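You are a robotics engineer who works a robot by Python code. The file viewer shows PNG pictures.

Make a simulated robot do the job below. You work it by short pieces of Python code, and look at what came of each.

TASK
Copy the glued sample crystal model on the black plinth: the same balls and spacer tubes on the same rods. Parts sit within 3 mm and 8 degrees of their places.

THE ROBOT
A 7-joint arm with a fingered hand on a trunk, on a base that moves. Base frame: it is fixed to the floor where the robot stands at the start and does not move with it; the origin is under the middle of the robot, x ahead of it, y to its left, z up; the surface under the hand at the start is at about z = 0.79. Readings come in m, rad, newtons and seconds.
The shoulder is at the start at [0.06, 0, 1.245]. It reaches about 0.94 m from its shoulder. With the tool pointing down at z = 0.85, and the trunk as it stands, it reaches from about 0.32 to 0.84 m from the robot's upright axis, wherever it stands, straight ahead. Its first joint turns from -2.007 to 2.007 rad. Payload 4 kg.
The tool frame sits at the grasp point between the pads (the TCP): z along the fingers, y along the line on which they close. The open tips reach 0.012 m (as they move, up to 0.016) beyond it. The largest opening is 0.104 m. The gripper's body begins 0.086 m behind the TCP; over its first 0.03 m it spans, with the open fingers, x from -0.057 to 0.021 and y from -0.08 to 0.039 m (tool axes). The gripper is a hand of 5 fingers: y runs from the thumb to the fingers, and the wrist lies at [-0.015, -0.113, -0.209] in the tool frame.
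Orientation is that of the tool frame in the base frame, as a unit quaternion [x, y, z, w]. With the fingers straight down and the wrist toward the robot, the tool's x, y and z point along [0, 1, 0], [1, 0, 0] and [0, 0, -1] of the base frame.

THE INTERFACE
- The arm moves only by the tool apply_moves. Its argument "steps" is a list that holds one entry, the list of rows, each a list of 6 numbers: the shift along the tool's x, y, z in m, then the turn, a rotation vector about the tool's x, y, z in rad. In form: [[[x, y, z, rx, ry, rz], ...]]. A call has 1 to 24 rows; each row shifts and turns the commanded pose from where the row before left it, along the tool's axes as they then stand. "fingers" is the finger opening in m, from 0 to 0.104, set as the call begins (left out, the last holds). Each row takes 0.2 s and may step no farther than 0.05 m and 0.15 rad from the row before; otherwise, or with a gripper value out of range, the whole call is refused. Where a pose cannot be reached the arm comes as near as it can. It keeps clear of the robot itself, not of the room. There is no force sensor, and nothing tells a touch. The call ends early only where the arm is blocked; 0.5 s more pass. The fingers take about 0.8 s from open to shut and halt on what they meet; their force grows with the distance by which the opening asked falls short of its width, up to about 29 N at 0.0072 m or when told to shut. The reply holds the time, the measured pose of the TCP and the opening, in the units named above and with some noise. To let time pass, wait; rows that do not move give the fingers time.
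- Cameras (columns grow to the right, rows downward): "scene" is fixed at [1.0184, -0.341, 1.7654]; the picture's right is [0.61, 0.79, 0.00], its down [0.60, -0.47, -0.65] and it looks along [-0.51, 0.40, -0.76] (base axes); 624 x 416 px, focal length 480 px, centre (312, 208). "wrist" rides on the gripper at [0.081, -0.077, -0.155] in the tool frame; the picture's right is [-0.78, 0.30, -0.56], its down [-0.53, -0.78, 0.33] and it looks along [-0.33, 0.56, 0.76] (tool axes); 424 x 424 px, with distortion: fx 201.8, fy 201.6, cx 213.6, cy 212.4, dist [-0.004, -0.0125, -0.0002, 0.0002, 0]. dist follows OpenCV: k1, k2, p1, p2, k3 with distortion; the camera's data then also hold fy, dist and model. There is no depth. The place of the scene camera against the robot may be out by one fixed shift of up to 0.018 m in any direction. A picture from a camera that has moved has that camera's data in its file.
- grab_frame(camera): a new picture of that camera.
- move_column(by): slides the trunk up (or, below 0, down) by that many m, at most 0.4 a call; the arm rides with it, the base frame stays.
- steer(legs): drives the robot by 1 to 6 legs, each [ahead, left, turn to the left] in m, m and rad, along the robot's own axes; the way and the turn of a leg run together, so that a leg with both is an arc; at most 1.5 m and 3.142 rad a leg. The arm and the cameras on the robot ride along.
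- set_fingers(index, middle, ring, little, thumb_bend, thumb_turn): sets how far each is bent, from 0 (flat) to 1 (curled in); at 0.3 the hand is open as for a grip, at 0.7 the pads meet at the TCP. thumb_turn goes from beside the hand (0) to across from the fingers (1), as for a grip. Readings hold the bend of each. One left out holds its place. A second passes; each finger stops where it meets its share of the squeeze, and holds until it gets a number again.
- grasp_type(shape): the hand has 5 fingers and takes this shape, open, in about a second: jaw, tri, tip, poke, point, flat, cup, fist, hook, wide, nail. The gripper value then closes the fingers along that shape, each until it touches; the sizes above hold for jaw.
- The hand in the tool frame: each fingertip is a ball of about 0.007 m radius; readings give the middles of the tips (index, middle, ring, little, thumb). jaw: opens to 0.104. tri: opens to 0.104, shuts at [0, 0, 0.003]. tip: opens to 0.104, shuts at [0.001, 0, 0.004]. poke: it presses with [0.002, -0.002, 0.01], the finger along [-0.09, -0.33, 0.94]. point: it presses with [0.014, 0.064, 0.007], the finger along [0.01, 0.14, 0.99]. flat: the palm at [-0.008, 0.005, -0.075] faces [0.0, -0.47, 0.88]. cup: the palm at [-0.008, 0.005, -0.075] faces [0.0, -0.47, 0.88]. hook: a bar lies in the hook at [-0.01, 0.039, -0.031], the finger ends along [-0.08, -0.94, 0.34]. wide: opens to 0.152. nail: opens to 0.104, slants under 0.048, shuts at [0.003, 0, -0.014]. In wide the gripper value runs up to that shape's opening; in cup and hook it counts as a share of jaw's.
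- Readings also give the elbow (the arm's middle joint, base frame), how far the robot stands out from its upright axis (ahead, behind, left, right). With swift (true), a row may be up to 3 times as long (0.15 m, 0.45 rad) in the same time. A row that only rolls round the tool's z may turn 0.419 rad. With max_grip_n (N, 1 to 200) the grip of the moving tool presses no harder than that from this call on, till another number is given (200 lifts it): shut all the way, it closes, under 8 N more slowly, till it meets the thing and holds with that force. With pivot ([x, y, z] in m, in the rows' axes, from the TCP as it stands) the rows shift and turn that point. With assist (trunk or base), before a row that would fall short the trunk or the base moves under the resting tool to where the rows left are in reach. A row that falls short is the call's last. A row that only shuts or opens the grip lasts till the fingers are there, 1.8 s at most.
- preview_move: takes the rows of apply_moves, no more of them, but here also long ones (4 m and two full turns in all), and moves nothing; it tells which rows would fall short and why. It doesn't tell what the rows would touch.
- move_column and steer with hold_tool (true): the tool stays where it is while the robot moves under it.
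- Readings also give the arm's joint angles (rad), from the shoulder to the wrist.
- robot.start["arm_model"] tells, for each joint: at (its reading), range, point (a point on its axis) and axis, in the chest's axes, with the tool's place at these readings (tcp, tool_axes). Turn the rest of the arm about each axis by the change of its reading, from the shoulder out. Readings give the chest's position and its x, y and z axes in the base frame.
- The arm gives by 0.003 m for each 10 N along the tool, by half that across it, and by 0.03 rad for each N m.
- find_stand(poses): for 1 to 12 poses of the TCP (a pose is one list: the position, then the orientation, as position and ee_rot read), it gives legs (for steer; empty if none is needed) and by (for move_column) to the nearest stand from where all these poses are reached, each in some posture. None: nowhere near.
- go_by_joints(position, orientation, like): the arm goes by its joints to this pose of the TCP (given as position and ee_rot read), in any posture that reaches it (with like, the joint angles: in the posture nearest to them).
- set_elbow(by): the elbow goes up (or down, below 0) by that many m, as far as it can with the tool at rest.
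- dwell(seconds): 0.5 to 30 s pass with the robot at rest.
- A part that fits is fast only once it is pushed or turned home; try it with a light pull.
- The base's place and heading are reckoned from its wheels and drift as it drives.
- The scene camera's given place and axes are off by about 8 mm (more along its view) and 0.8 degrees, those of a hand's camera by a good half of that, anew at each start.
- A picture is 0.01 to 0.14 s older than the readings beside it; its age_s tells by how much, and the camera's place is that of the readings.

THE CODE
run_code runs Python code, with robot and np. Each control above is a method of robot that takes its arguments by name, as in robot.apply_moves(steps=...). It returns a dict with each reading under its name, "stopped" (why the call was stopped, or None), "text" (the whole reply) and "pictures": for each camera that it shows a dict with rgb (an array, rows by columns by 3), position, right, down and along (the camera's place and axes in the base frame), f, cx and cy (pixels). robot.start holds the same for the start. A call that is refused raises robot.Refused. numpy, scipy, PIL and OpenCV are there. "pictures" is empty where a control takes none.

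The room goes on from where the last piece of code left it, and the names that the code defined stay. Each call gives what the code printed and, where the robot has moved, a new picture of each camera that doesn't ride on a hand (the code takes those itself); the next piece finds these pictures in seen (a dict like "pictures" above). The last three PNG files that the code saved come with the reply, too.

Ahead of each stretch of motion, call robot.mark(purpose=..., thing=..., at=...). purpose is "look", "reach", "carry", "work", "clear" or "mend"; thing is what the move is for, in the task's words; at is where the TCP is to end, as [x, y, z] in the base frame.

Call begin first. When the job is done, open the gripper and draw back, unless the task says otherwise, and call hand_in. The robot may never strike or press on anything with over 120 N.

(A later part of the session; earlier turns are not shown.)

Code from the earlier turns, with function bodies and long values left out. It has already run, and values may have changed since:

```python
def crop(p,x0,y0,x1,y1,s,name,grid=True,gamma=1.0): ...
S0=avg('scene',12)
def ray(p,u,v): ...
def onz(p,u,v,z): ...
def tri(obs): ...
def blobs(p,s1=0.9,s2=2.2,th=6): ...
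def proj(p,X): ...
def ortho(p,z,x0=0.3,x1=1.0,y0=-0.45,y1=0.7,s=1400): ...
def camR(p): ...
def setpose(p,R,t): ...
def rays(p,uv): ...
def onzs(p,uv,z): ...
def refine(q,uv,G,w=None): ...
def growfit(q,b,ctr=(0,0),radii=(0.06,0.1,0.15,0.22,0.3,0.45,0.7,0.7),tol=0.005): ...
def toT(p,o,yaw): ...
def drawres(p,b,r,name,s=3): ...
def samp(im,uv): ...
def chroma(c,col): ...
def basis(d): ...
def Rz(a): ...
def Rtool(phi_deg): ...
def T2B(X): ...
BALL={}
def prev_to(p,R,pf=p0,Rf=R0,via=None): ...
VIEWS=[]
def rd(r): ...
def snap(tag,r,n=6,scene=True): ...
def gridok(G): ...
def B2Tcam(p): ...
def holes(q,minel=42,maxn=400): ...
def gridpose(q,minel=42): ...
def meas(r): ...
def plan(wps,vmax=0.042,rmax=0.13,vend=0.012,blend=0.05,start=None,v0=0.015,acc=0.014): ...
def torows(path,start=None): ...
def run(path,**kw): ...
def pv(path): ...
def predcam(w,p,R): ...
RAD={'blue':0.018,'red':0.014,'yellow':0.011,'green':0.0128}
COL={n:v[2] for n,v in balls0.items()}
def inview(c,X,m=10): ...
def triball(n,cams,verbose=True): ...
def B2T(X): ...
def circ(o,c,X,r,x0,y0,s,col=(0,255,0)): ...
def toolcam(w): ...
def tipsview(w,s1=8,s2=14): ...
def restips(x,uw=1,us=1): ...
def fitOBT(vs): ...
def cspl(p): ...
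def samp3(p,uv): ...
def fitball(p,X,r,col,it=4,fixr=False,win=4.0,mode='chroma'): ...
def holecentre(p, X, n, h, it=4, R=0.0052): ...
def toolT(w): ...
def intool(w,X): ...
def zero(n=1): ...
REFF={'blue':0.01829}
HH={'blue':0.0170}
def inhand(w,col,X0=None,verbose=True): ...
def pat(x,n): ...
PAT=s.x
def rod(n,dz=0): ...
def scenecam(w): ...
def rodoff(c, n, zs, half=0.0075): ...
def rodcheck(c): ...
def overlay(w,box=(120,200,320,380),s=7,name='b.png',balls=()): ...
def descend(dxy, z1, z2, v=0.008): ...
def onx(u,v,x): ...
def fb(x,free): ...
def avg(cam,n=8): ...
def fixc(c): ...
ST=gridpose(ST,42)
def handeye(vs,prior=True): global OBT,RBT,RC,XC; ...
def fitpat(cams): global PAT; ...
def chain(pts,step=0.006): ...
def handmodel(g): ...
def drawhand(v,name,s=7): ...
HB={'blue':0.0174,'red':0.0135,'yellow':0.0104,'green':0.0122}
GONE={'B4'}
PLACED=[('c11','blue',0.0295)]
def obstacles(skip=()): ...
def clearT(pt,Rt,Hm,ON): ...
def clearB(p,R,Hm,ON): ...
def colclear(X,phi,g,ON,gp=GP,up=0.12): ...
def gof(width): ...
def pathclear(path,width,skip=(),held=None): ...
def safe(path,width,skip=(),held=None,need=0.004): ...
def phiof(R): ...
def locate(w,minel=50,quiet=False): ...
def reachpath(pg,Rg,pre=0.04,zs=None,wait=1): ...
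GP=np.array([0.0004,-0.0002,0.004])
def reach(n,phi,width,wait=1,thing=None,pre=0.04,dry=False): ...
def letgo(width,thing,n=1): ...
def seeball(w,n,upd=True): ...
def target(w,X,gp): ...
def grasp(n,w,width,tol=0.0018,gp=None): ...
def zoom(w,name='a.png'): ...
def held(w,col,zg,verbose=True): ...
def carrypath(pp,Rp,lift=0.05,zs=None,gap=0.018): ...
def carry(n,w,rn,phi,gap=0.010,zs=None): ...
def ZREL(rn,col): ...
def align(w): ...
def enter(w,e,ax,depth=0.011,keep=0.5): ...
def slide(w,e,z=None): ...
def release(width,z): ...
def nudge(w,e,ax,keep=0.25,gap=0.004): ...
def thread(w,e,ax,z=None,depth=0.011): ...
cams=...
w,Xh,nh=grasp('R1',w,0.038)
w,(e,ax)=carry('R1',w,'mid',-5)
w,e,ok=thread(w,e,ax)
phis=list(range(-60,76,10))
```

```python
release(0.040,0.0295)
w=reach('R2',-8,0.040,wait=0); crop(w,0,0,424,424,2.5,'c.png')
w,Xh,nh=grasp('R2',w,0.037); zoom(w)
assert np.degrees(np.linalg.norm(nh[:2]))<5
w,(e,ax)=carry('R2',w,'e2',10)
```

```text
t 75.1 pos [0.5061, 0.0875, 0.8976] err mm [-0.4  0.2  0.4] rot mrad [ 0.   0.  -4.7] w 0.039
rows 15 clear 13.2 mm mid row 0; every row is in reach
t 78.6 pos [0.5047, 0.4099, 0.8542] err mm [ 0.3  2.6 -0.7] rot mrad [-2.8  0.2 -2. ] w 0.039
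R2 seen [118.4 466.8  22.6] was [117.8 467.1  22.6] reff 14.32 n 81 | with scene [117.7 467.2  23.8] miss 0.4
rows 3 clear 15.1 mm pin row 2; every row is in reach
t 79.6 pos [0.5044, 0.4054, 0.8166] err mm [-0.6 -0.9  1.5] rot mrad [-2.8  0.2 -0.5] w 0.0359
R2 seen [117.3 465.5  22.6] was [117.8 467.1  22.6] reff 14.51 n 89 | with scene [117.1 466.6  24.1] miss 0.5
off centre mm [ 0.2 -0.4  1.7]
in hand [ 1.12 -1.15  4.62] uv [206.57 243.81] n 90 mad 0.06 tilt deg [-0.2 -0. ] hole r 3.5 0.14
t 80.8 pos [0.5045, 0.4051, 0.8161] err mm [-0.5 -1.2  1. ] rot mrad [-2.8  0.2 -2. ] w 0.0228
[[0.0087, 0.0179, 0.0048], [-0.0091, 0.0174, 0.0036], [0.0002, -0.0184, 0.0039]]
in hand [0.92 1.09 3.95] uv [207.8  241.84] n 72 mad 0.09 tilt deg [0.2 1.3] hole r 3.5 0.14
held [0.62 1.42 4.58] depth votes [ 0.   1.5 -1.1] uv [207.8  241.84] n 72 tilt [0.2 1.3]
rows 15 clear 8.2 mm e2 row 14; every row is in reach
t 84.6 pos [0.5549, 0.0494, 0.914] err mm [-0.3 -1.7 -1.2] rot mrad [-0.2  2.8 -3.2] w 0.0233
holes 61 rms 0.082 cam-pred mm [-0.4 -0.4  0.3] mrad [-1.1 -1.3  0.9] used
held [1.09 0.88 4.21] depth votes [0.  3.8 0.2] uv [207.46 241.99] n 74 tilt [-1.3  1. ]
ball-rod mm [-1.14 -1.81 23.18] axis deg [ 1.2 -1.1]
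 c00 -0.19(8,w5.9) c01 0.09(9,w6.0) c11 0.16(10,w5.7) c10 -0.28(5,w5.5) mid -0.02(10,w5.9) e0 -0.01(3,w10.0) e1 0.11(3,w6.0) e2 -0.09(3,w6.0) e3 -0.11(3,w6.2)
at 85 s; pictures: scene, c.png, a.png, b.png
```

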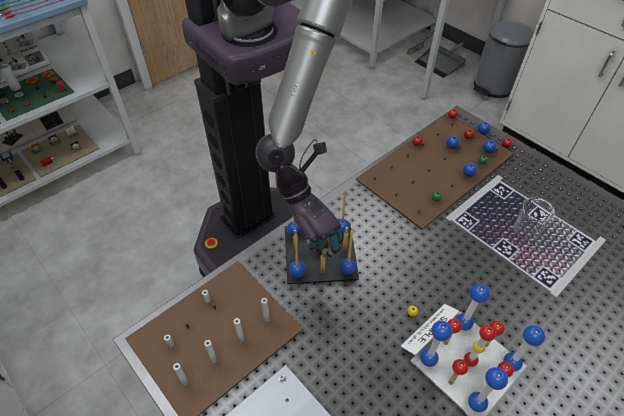

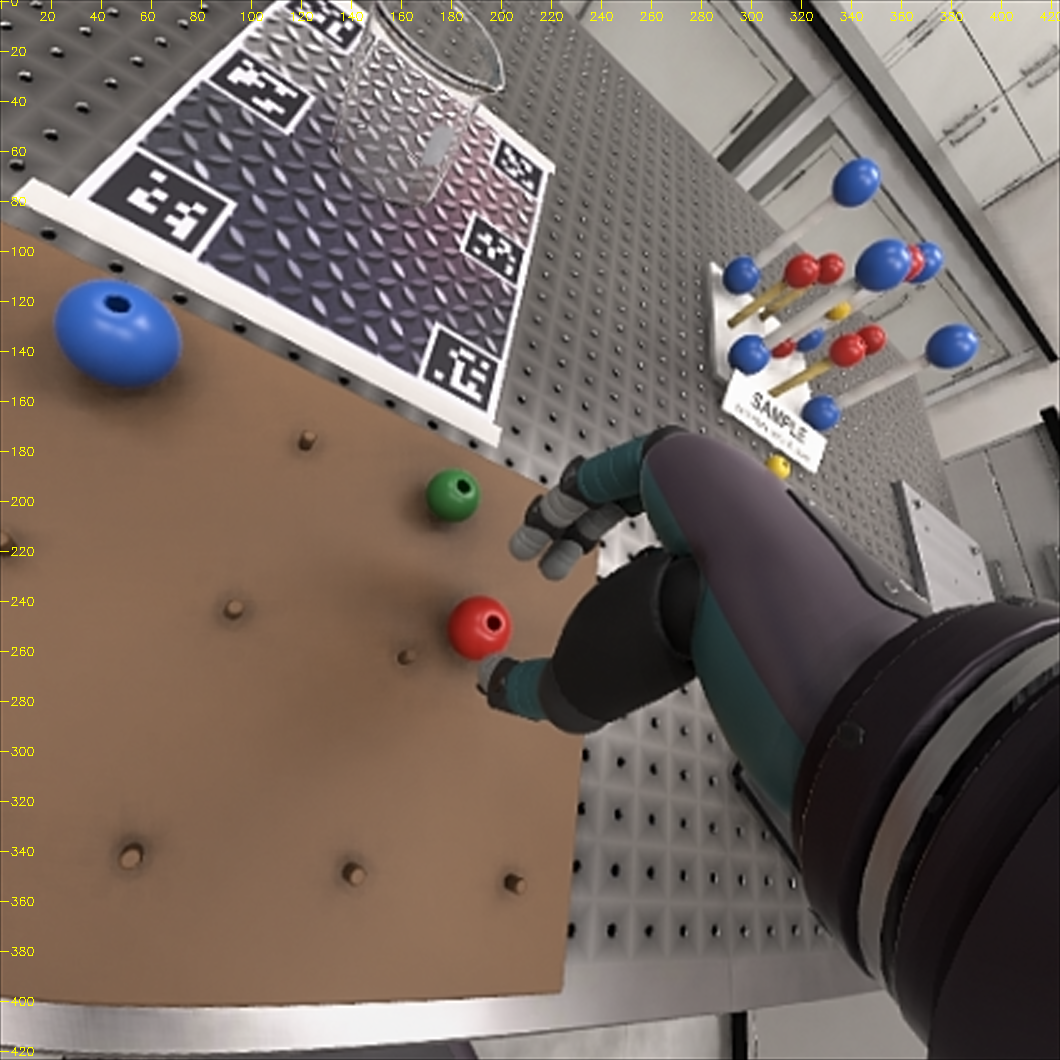

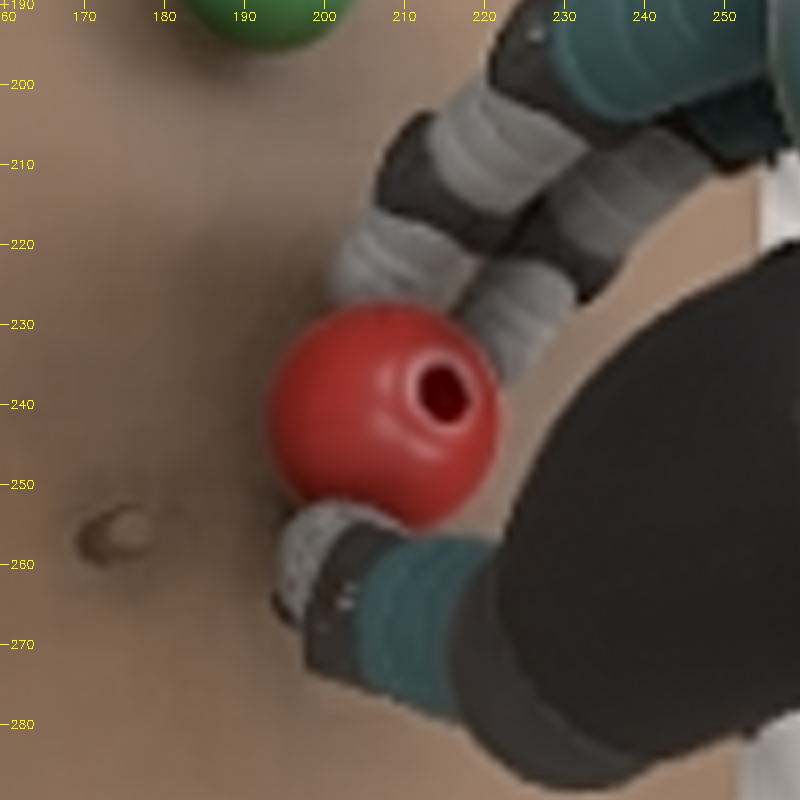

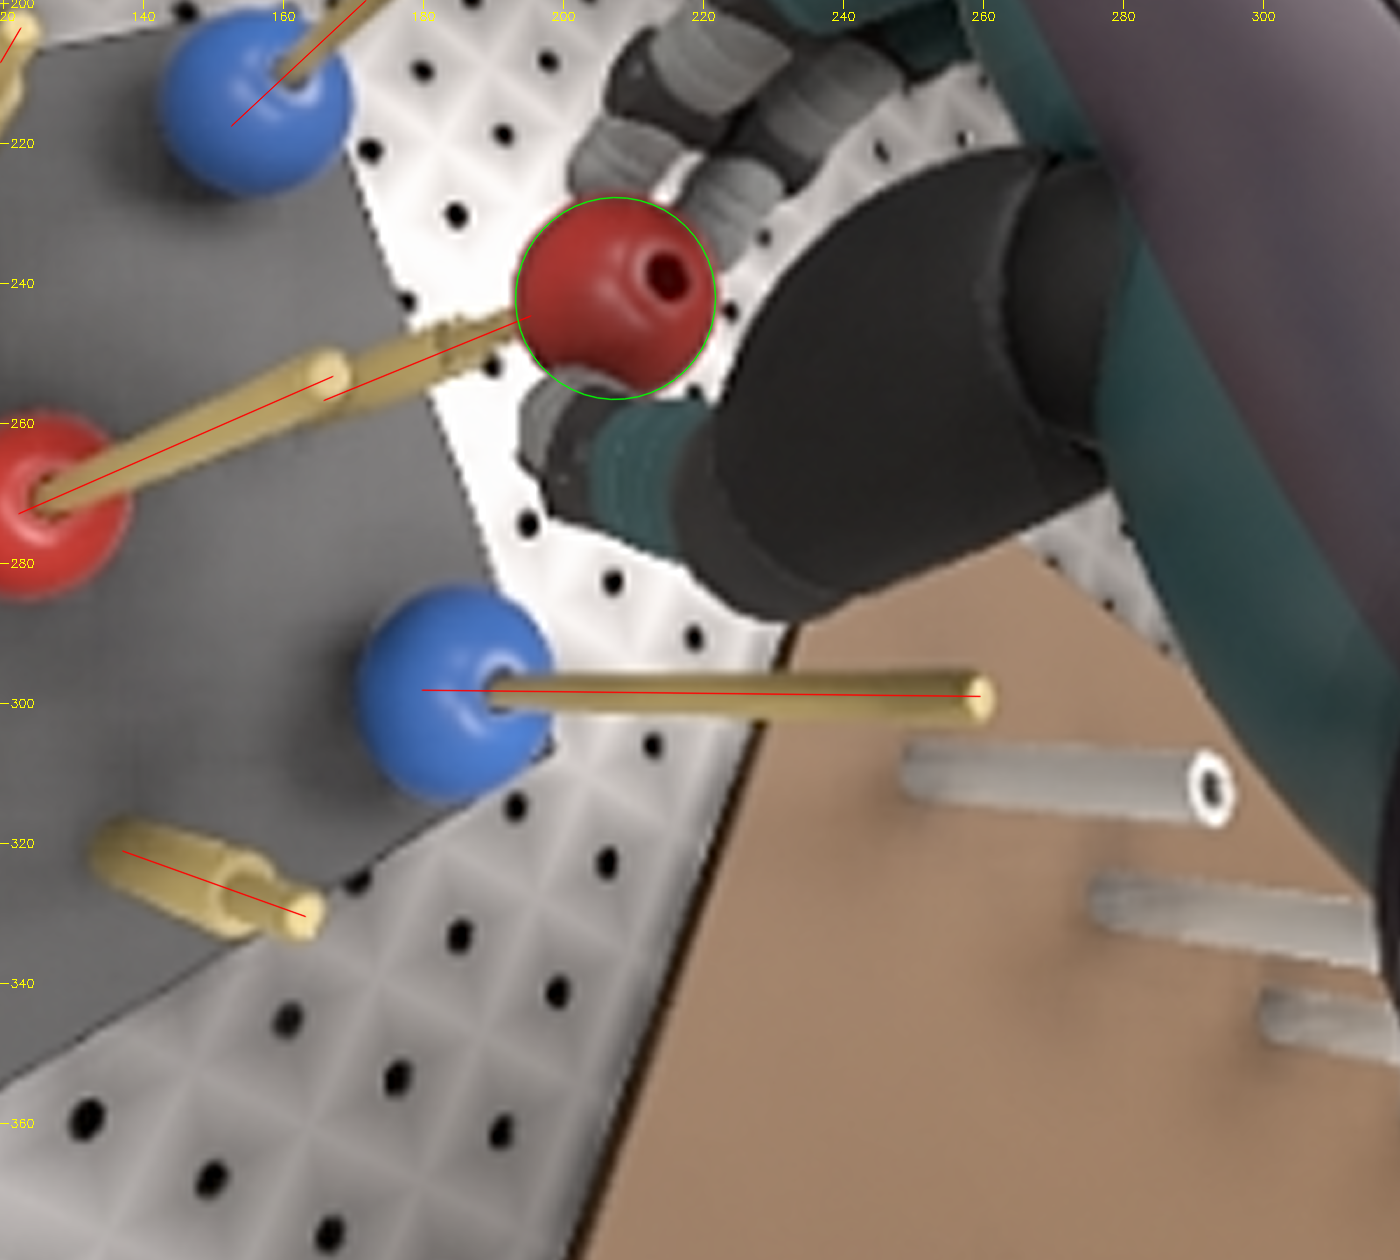

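```python
w,e,ok=thread(w,e,ax,depth=0.010)
sc=avg('scene',4); crop(sc,270,170,400,300,7,'a.png');
```

```text
t 85.4 pos [0.5565, 0.0517, 0.909] err mm [ 0.2 -0.7 -0.5] rot mrad [-0.2  2.8 -3.2] w 0.0233
holes 58 rms 0.07 cam-pred mm [-0.7 -0.6 -0.3] mrad [-1.2 -0.6  0.9] used
held [1.06 1.   4.26] depth votes [ 0.   2.7 -1.1] uv [207.5  241.91] n 75 tilt [-1.5  0.8]
ball-rod mm [ 0.41  0.1  17.54] axis deg [ 1.  -1.3]
 c00 -0.18(8,w5.9) c01 0.09(9,w5.9) c11 0.13(10,w5.7) c10 -0.28(5,w5.6) mid 0.01(10,w6.0) e0 -0.13(3,w9.7) e1 0.06(3,w6.1) e2 0.16(2,w6.4) e3 -0.07(3,w6.0)
t 86.6 pos [0.5555, 0.0508, 0.8953] err mm [-0.6 -1.1 -0. ] rot mrad [-0.2  2.8 -3.2] w 0.0236
holes 50 rms 0.083 cam-pred mm [-0.7 -0.  -0.7] mrad [-1.  -0.4  1.5] used
held [0.63 1.33 4.38] depth votes [0.  3.7 1. ] uv [207.87 241.86] n 70 tilt [-1.5  0.9]
ball-rod mm [-0.26 -0.41  3.25] axis deg [ 1.1 -1.4]
 c00 -0.18(6,w5.9) c01 0.06(10,w5.9) c11 0.22(10,w5.8) c10 -0.21(4,w5.6) mid 0.14(10,w6.0) e0 -0.14(3,w9.8) e1 0.17(3,w6.0) e3 0.06(3,w6.1)
shift in hand 0.6 mm, tilt change 0.1, dz -0.0 ENTERED
clear (np.float64(0.015228468335306281), 'mid', 1)
t 87.6 pos [0.5549, 0.0512, 0.886] err mm [-1.2 -0.7  1.5] rot mrad [-0.2  2.8 -3.2] w 0.0236
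held [0.44 1.42 4.51] depth votes [ 0.   2.  -0.7] uv [207.97 241.9 ] n 74 tilt [-1.3  1.2]
ball-rod [-0.24 -0.34 -6.35] z 0.0922
at 88 s; pictures: scene, b.png, a.png
```

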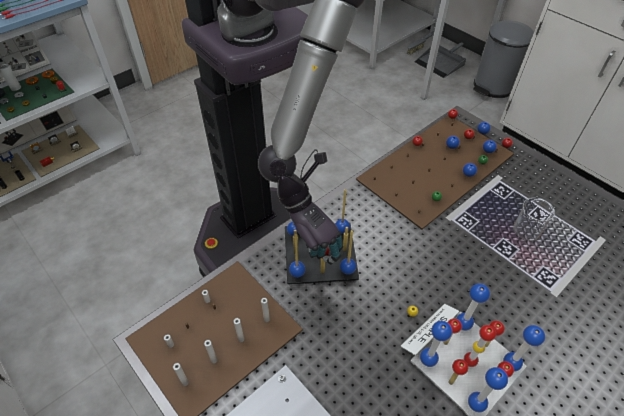

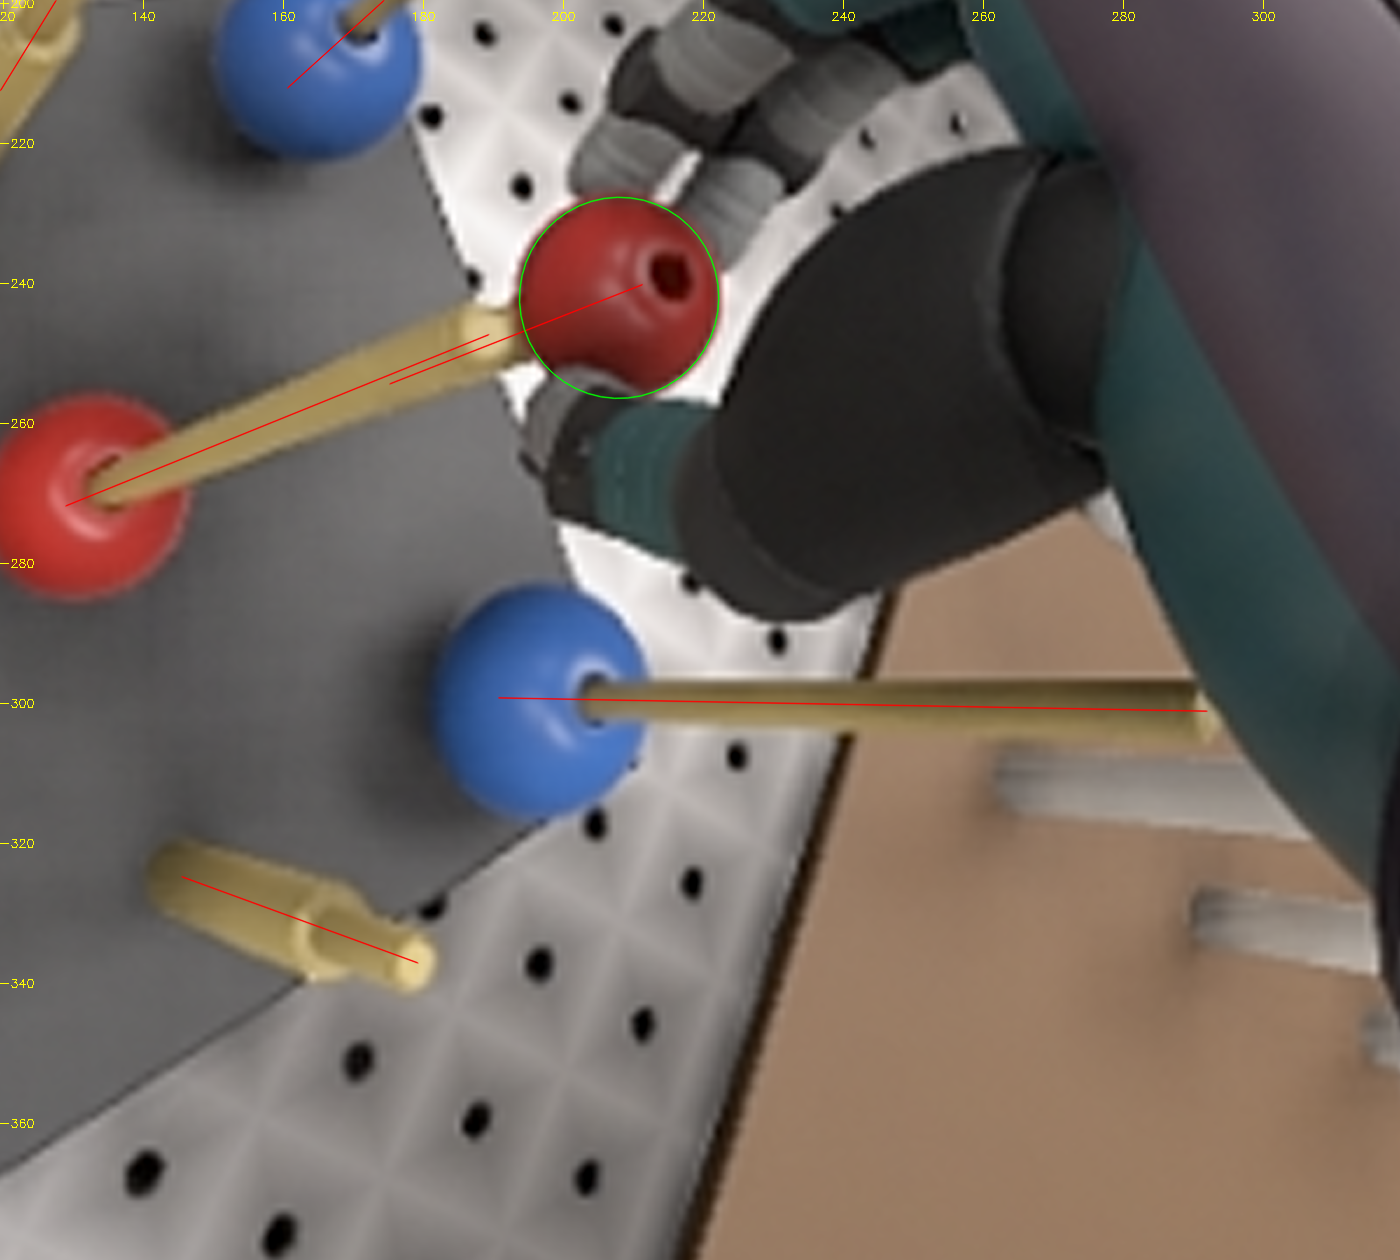

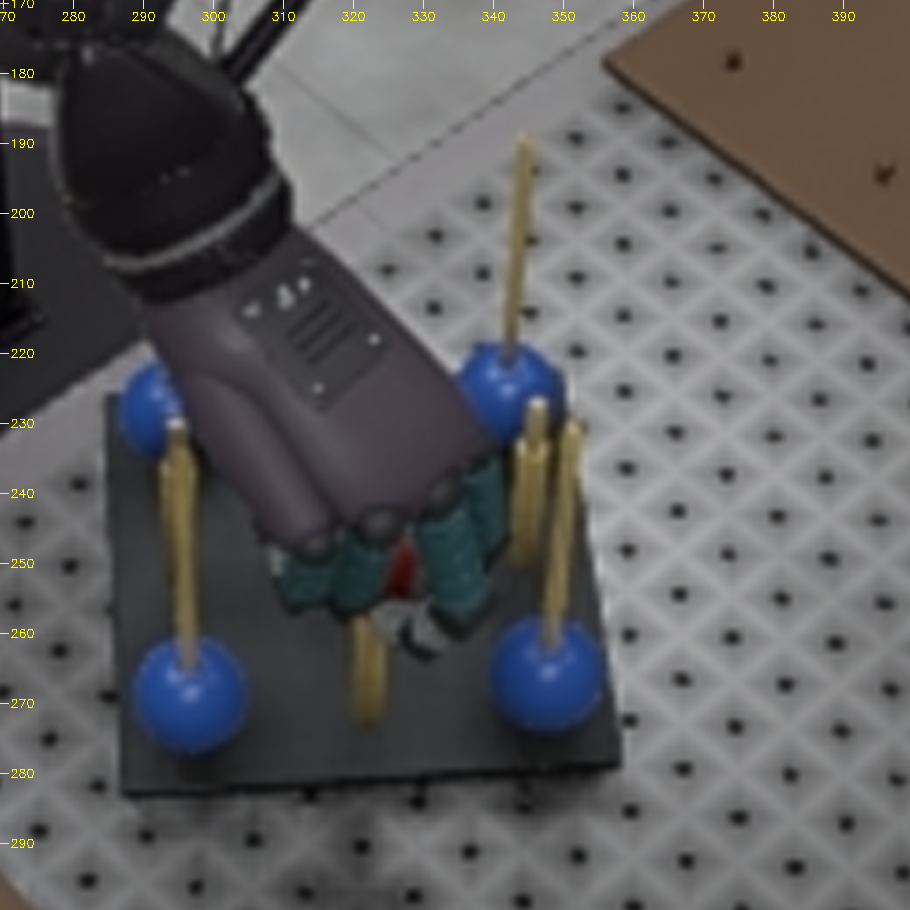

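```python
def reach(n,phi,width,wait=0,thing=None,pre=0.04,dry=False,zs=None):
    Rg=Rtool(phi); pg=T2B(BALL[n])-Rg@GP; path=reachpath(pg,Rg,pre=pre,wait=wait,zs=zs)
    last=PLACED[-1][0]+PLACED[-1][1]; print('own part',pathclear(path,width)); safe(path,width,skip=[last],need=0.005)
    if dry: return path
    robot.mark(purpose='reach',thing=thing or COL[n]+' ball',at=[float(x) for x in pg])
    r=run(path,fingers=width); w=snap('pre '+n,r); locate(w); return w
release(0.036,0.0894)
w=reach('R3',-30,0.036); crop(w,0,0,424,424,2.5,'c.png'); crop(w['scene'],270,170,400,300,7,'d.png')
w,Xh,nh=grasp('R3',w,0.039)
assert np.degrees(np.linalg.norm(nh[:2]))<5
w,(e,ax)=carry('R3',w,'e1',0)
```

```text
t 89.0 pos [0.5548, 0.0513, 0.886] err mm [-1.3 -0.6  1.5] rot mrad [-0.2  2.8 -3.2] w 0.0366
own part (np.float64(0.006049546836169616), 'e2red', 0)
rows 20 clear 16.2 mm e2 row 0; every row is in reach
t 93.6 pos [0.3785, 0.5579, 0.8546] err mm [ 1.1  0.3 -0.3] rot mrad [-5.2 -3.  -4.4] w 0.0366
R3 seen [  3.8 622.   22.6] was [  1.5 625.8  22.6] reff 14.37 n 81 | with scene [  3.3 623.3  25.1] miss 0.2
rows 3 clear 15.9 mm pin row 2; every row is in reach
t 94.6 pos [0.3808, 0.5544, 0.814] err mm [ 1.3  0.5 -1. ] rot mrad [-4.5 -0.3 -4.4] w 0.0392
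R3 seen [  3.6 622.1  22.6] was [  1.5 625.8  22.6] reff 14.46 n 88 | with scene [  3.1 623.6  24.9] miss 0.2
off centre mm [-0.8 -0.8 -0.9]
in hand [-0.19 -1.23  2.64] uv [208.64 244.11] n 88 mad 0.07 tilt deg [0.3 1. ] hole r 3.4 0.18
t 96.2 pos [0.3808, 0.5544, 0.814] err mm [ 1.3  0.5 -1. ] rot mrad [-4.5 -0.3 -4.4] w 0.0219
[[0.0091, 0.0179, 0.0045], [-0.0078, 0.0171, 0.0035], [0.0002, -0.019, 0.0033]]
in hand [0.24 0.81 3.1 ] uv [208.69 242.23] n 72 mad 0.05 tilt deg [ 0.2 -0.2] hole r 3.4 0.21
held [0.35 0.7  2.88] depth votes [ 0.   0.  -1.3] uv [208.69 242.23] n 72 tilt [ 0.2 -0.2]
rows 17 clear 8.2 mm e1 row 16; every row is in reach
t 100.3 pos [0.5393, 0.135, 0.9114] err mm [ 0.1  0.1 -2. ] rot mrad [ 1.4  1.4 -5.7] w 0.0217
holes 74 rms 0.078 cam-pred mm [-1.4 -1.   1. ] mrad [ 1.8 -0.3  1.6] used
held [0.96 0.76 2.66] depth votes [ 0.   1.7 -0. ] uv [208.35 241.83] n 74 tilt [-1.4  0.2]
ball-rod mm [-0.95  0.09 22.59] axis deg [ 0.1 -1.6]
 c00 0.10(8,w6.0) c01 0.03(9,w6.0) c11 -0.14(5,w5.9) mid -0.16(5,w6.3) e0 0.06(3,w6.2) e1 0.14(3,w6.3) e3 -0.06(3,w6.0)
at 100 s; pictures: scene, c.png, d.png, b.png
```

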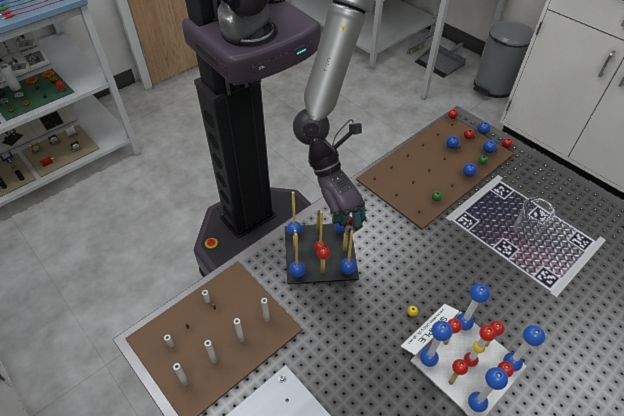

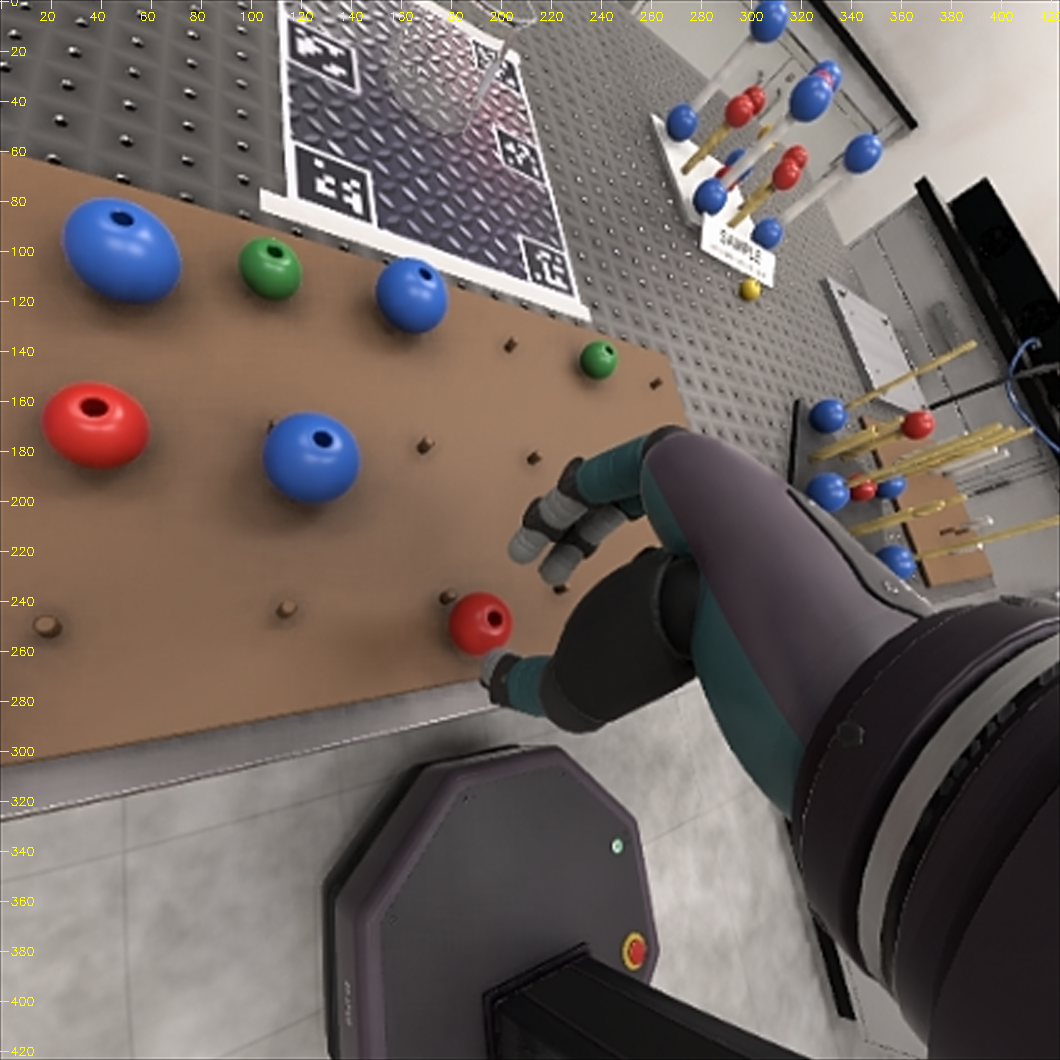

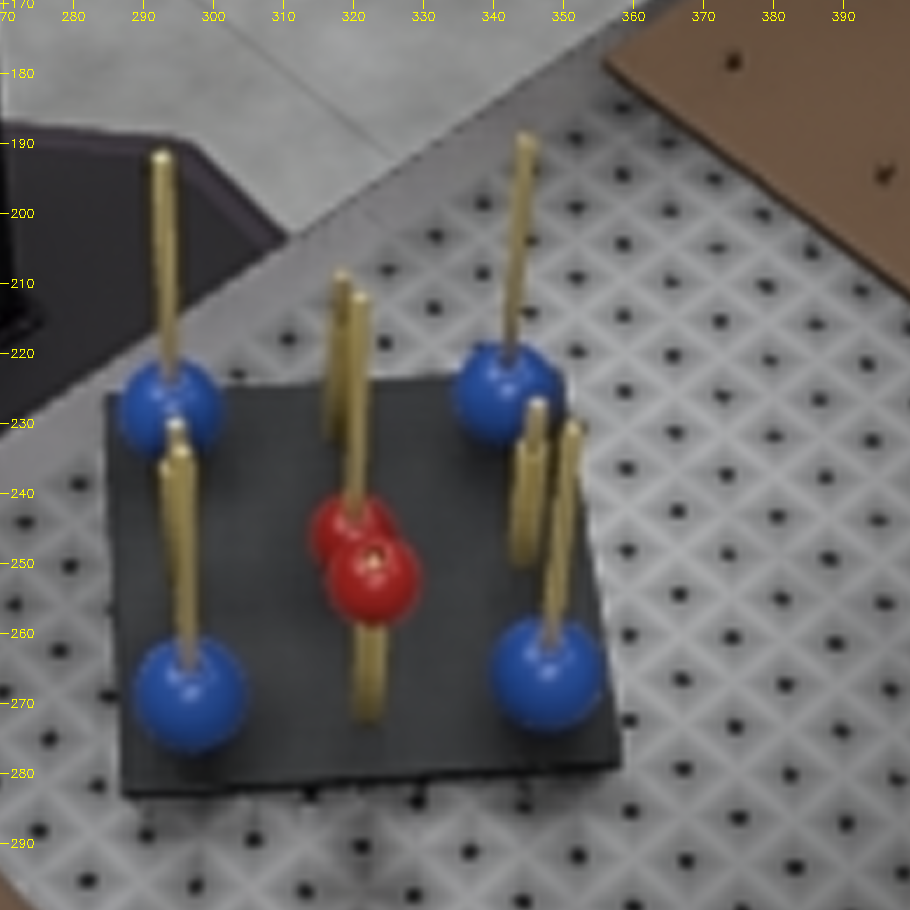

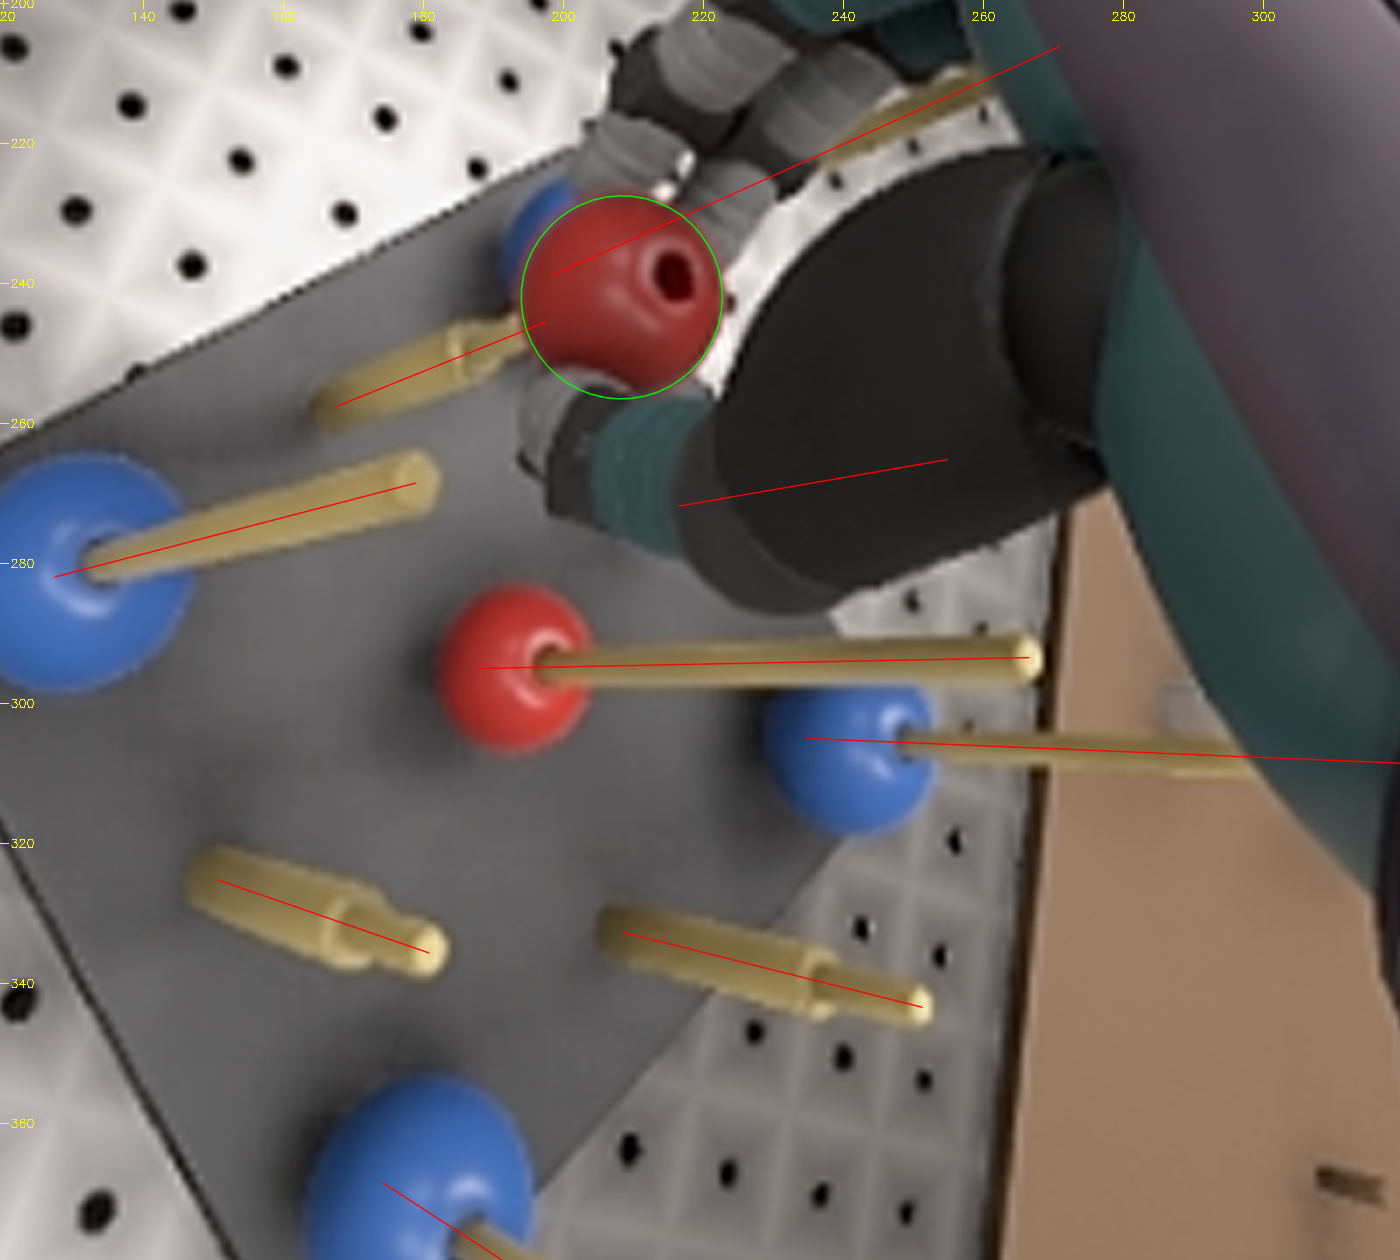

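```python
w,e,ok=thread(w,e,ax,depth=0.010)
def refresh(names,tags):
    for n in names:
        Xs=[]
        for v in VIEWS:
            if v['tag'] in tags and inview(v['T'],BALL[n],30):
                c=v['T']; f=fitball(c,BALL[n],RAD[COL[n]],COL[n],it=6,win=7)
                if f is None or f['n']<60: continue
                X=c['position']+f['d']*(BALL[n][2]-c['position'][2])/f['d'][2]; Xs.append(X); print(n,v['tag'],(X*1000).round(1),'was',(BALL[n]*1000).round(1),'r %.2f'%(np.linalg.norm(X-c['position'])*np.sin(f['al'])*1000))
        if Xs: BALL[n]=np.mean(Xs,0)
refresh(['B5','B6','B7','R5','G2'],['pre R3','at R3'])
for n in('R4','R6','B8'): BALL[n]=BALL[n]+[0.001,-0.003,0]
```

```text
t 101.7 pos [0.539, 0.1341, 0.8936] err mm [-1.2 -0.6 -0.1] rot mrad [ 1.4  1.4 -5.7] w 0.0217
holes 68 rms 0.071 cam-pred mm [ 0.4 -0.1 -0.3] mrad [ 1.7 -1.1  1.2] used
held [0.75 0.66 2.72] depth votes [0.  1.6 0.2] uv [208.45 242.03] n 69 tilt [-0.5 -0. ]
ball-rod mm [ 0.46 -0.07  3.46] axis deg [-0.1 -0.7]
 c00 0.05(5,w6.0) c01 -0.04(9,w5.9) c11 -0.31(2,w5.6) mid -0.10(3,w6.0) e0 -0.00(3,w6.1) e3 -0.13(3,w6.0)
shift in hand 0.2 mm, tilt change 0.9, dz -0.1 ENTERED
clear (np.float64(0.010327238042560763), 'c01', 1)
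t 102.5 pos [0.5397, 0.1346, 0.8825] err mm [-0.5 -0.1 -0.3] rot mrad [ 1.4  1.4 -5.7] w 0.0216
held [0.79 0.38 2.82] depth votes [0.  2.1 1.4] uv [208.28 242.27] n 66 tilt [-0.2  0. ]
ball-rod [ 0.46  0.08 -7.86] z 0.0906
B5 pre R3 [182.5 634.2  27.2] was [180.6 636.2  27.2] r 18.38
B5 at R3 [181.1 634.4  27.2] was [180.6 636.2  27.2] r 18.28
B6 pre R3 [ 79.9 691.5  27.2] was [ 78.3 693.3  27.2] r 18.56
B6 at R3 [ 79.5 691.3  27.2] was [ 78.3 693.3  27.2] r 18.54
B7 pre R3 [163.2 756.7  27.2] was [161.5 758.6  27.2] r 18.56
B7 at R3 [162.1 756.2  27.2] was [161.5 758.6  27.2] r 18.50
R5 pre R3 [ 88.  761.7  22.6] was [ 85.2 766.3  22.6] r 14.53
G2 pre R3 [180.6 702.4  21.2] was [178.3 705.1  21.2] r 12.83
G2 at R3 [179.2 702.3  21.2] was [178.3 705.1  21.2] r 12.90
at 102 s; pictures: scene, b.png
```

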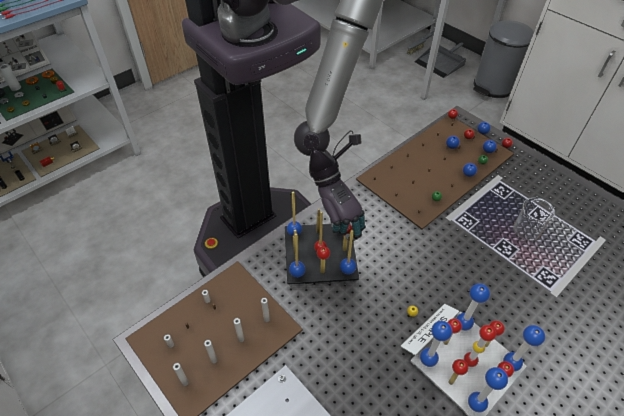

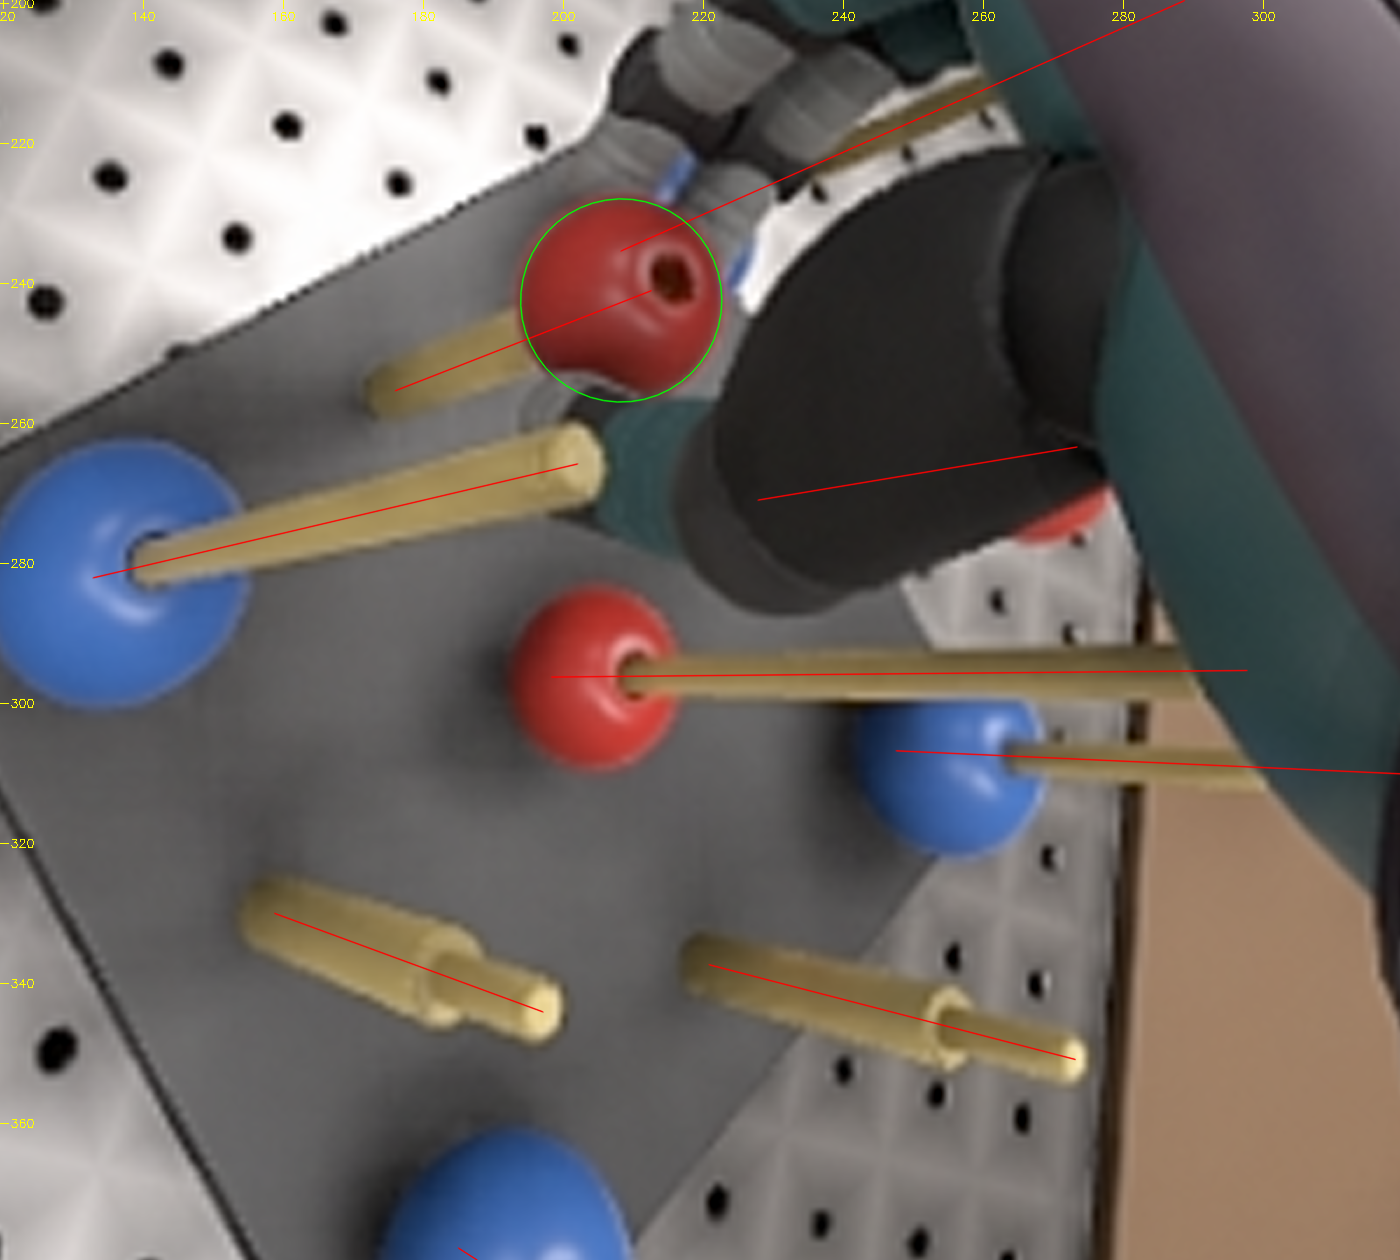

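```python
release(0.036,0.0894)
w=reach('R4',25,0.036); crop(w,0,0,424,424,2.5,'c.png'); crop(w['scene'],270,170,400,300,7,'d.png')
seeball(w,'R4')
for n in('R5','R6','B8','B7','B6'):
    if inview(w['T'],BALL[n],25): seeball(w,n)
```

```text
t 103.7 pos [0.5401, 0.1347, 0.8825] err mm [-0.1  0.  -0.3] rot mrad [ 0.   0.  -5.7] w 0.0352
own part (np.float64(0.005000365425633493), 'e1red', 0)
rows 22 clear 10.8 mm c01 row 0; every row is in reach
t 109.4 pos [0.3608, 0.734, 0.8556] err mm [ 2.1 -0.9  0.9] rot mrad [-0.6  2.8 -1.6] w 0.0352
R4 seen [ -4.8 804.5  22.6] was [ -5.4 803.8  22.6] reff 14.45 n 90 | with scene [ -5.5 804.9  24.1] miss 0.1
R5 seen [ 86.5 761.1  22.6] was [ 88.  761.7  22.6] reff 15.53 n 34 | with scene [ 85.7 762.6  24.7] miss 1.2
R6 seen [184.  824.6  14.7] was [182.1 823.9  14.7] reff 13.69 n 65 | with scene [181.8 824.8  16.4] miss 0.1
B8 seen [ 98.4 825.   19.2] was [ 98.3 822.4  19.2] reff 17.82 n 36 | with scene [ 97.7 824.9  19.8] miss 0.2
Traceback (most recent call last):
  File "code43", line 6, in <module>
    if inview(w['T'],BALL[n],25): seeball(w,n)
                                  ~~~~~~~^^^^^
  File "code30", line 4, in seeball
    X=c['position']+f['d']*(BALL[n][2]-c['position'][2])/f['d'][2]; reff=np.linalg.norm(X-c['position'])*np.sin(f['al'])
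                    ~^^^^^
TypeError: 'NoneType' object is not subscriptable
at 109 s; pictures: scene, c.png, d.png
```

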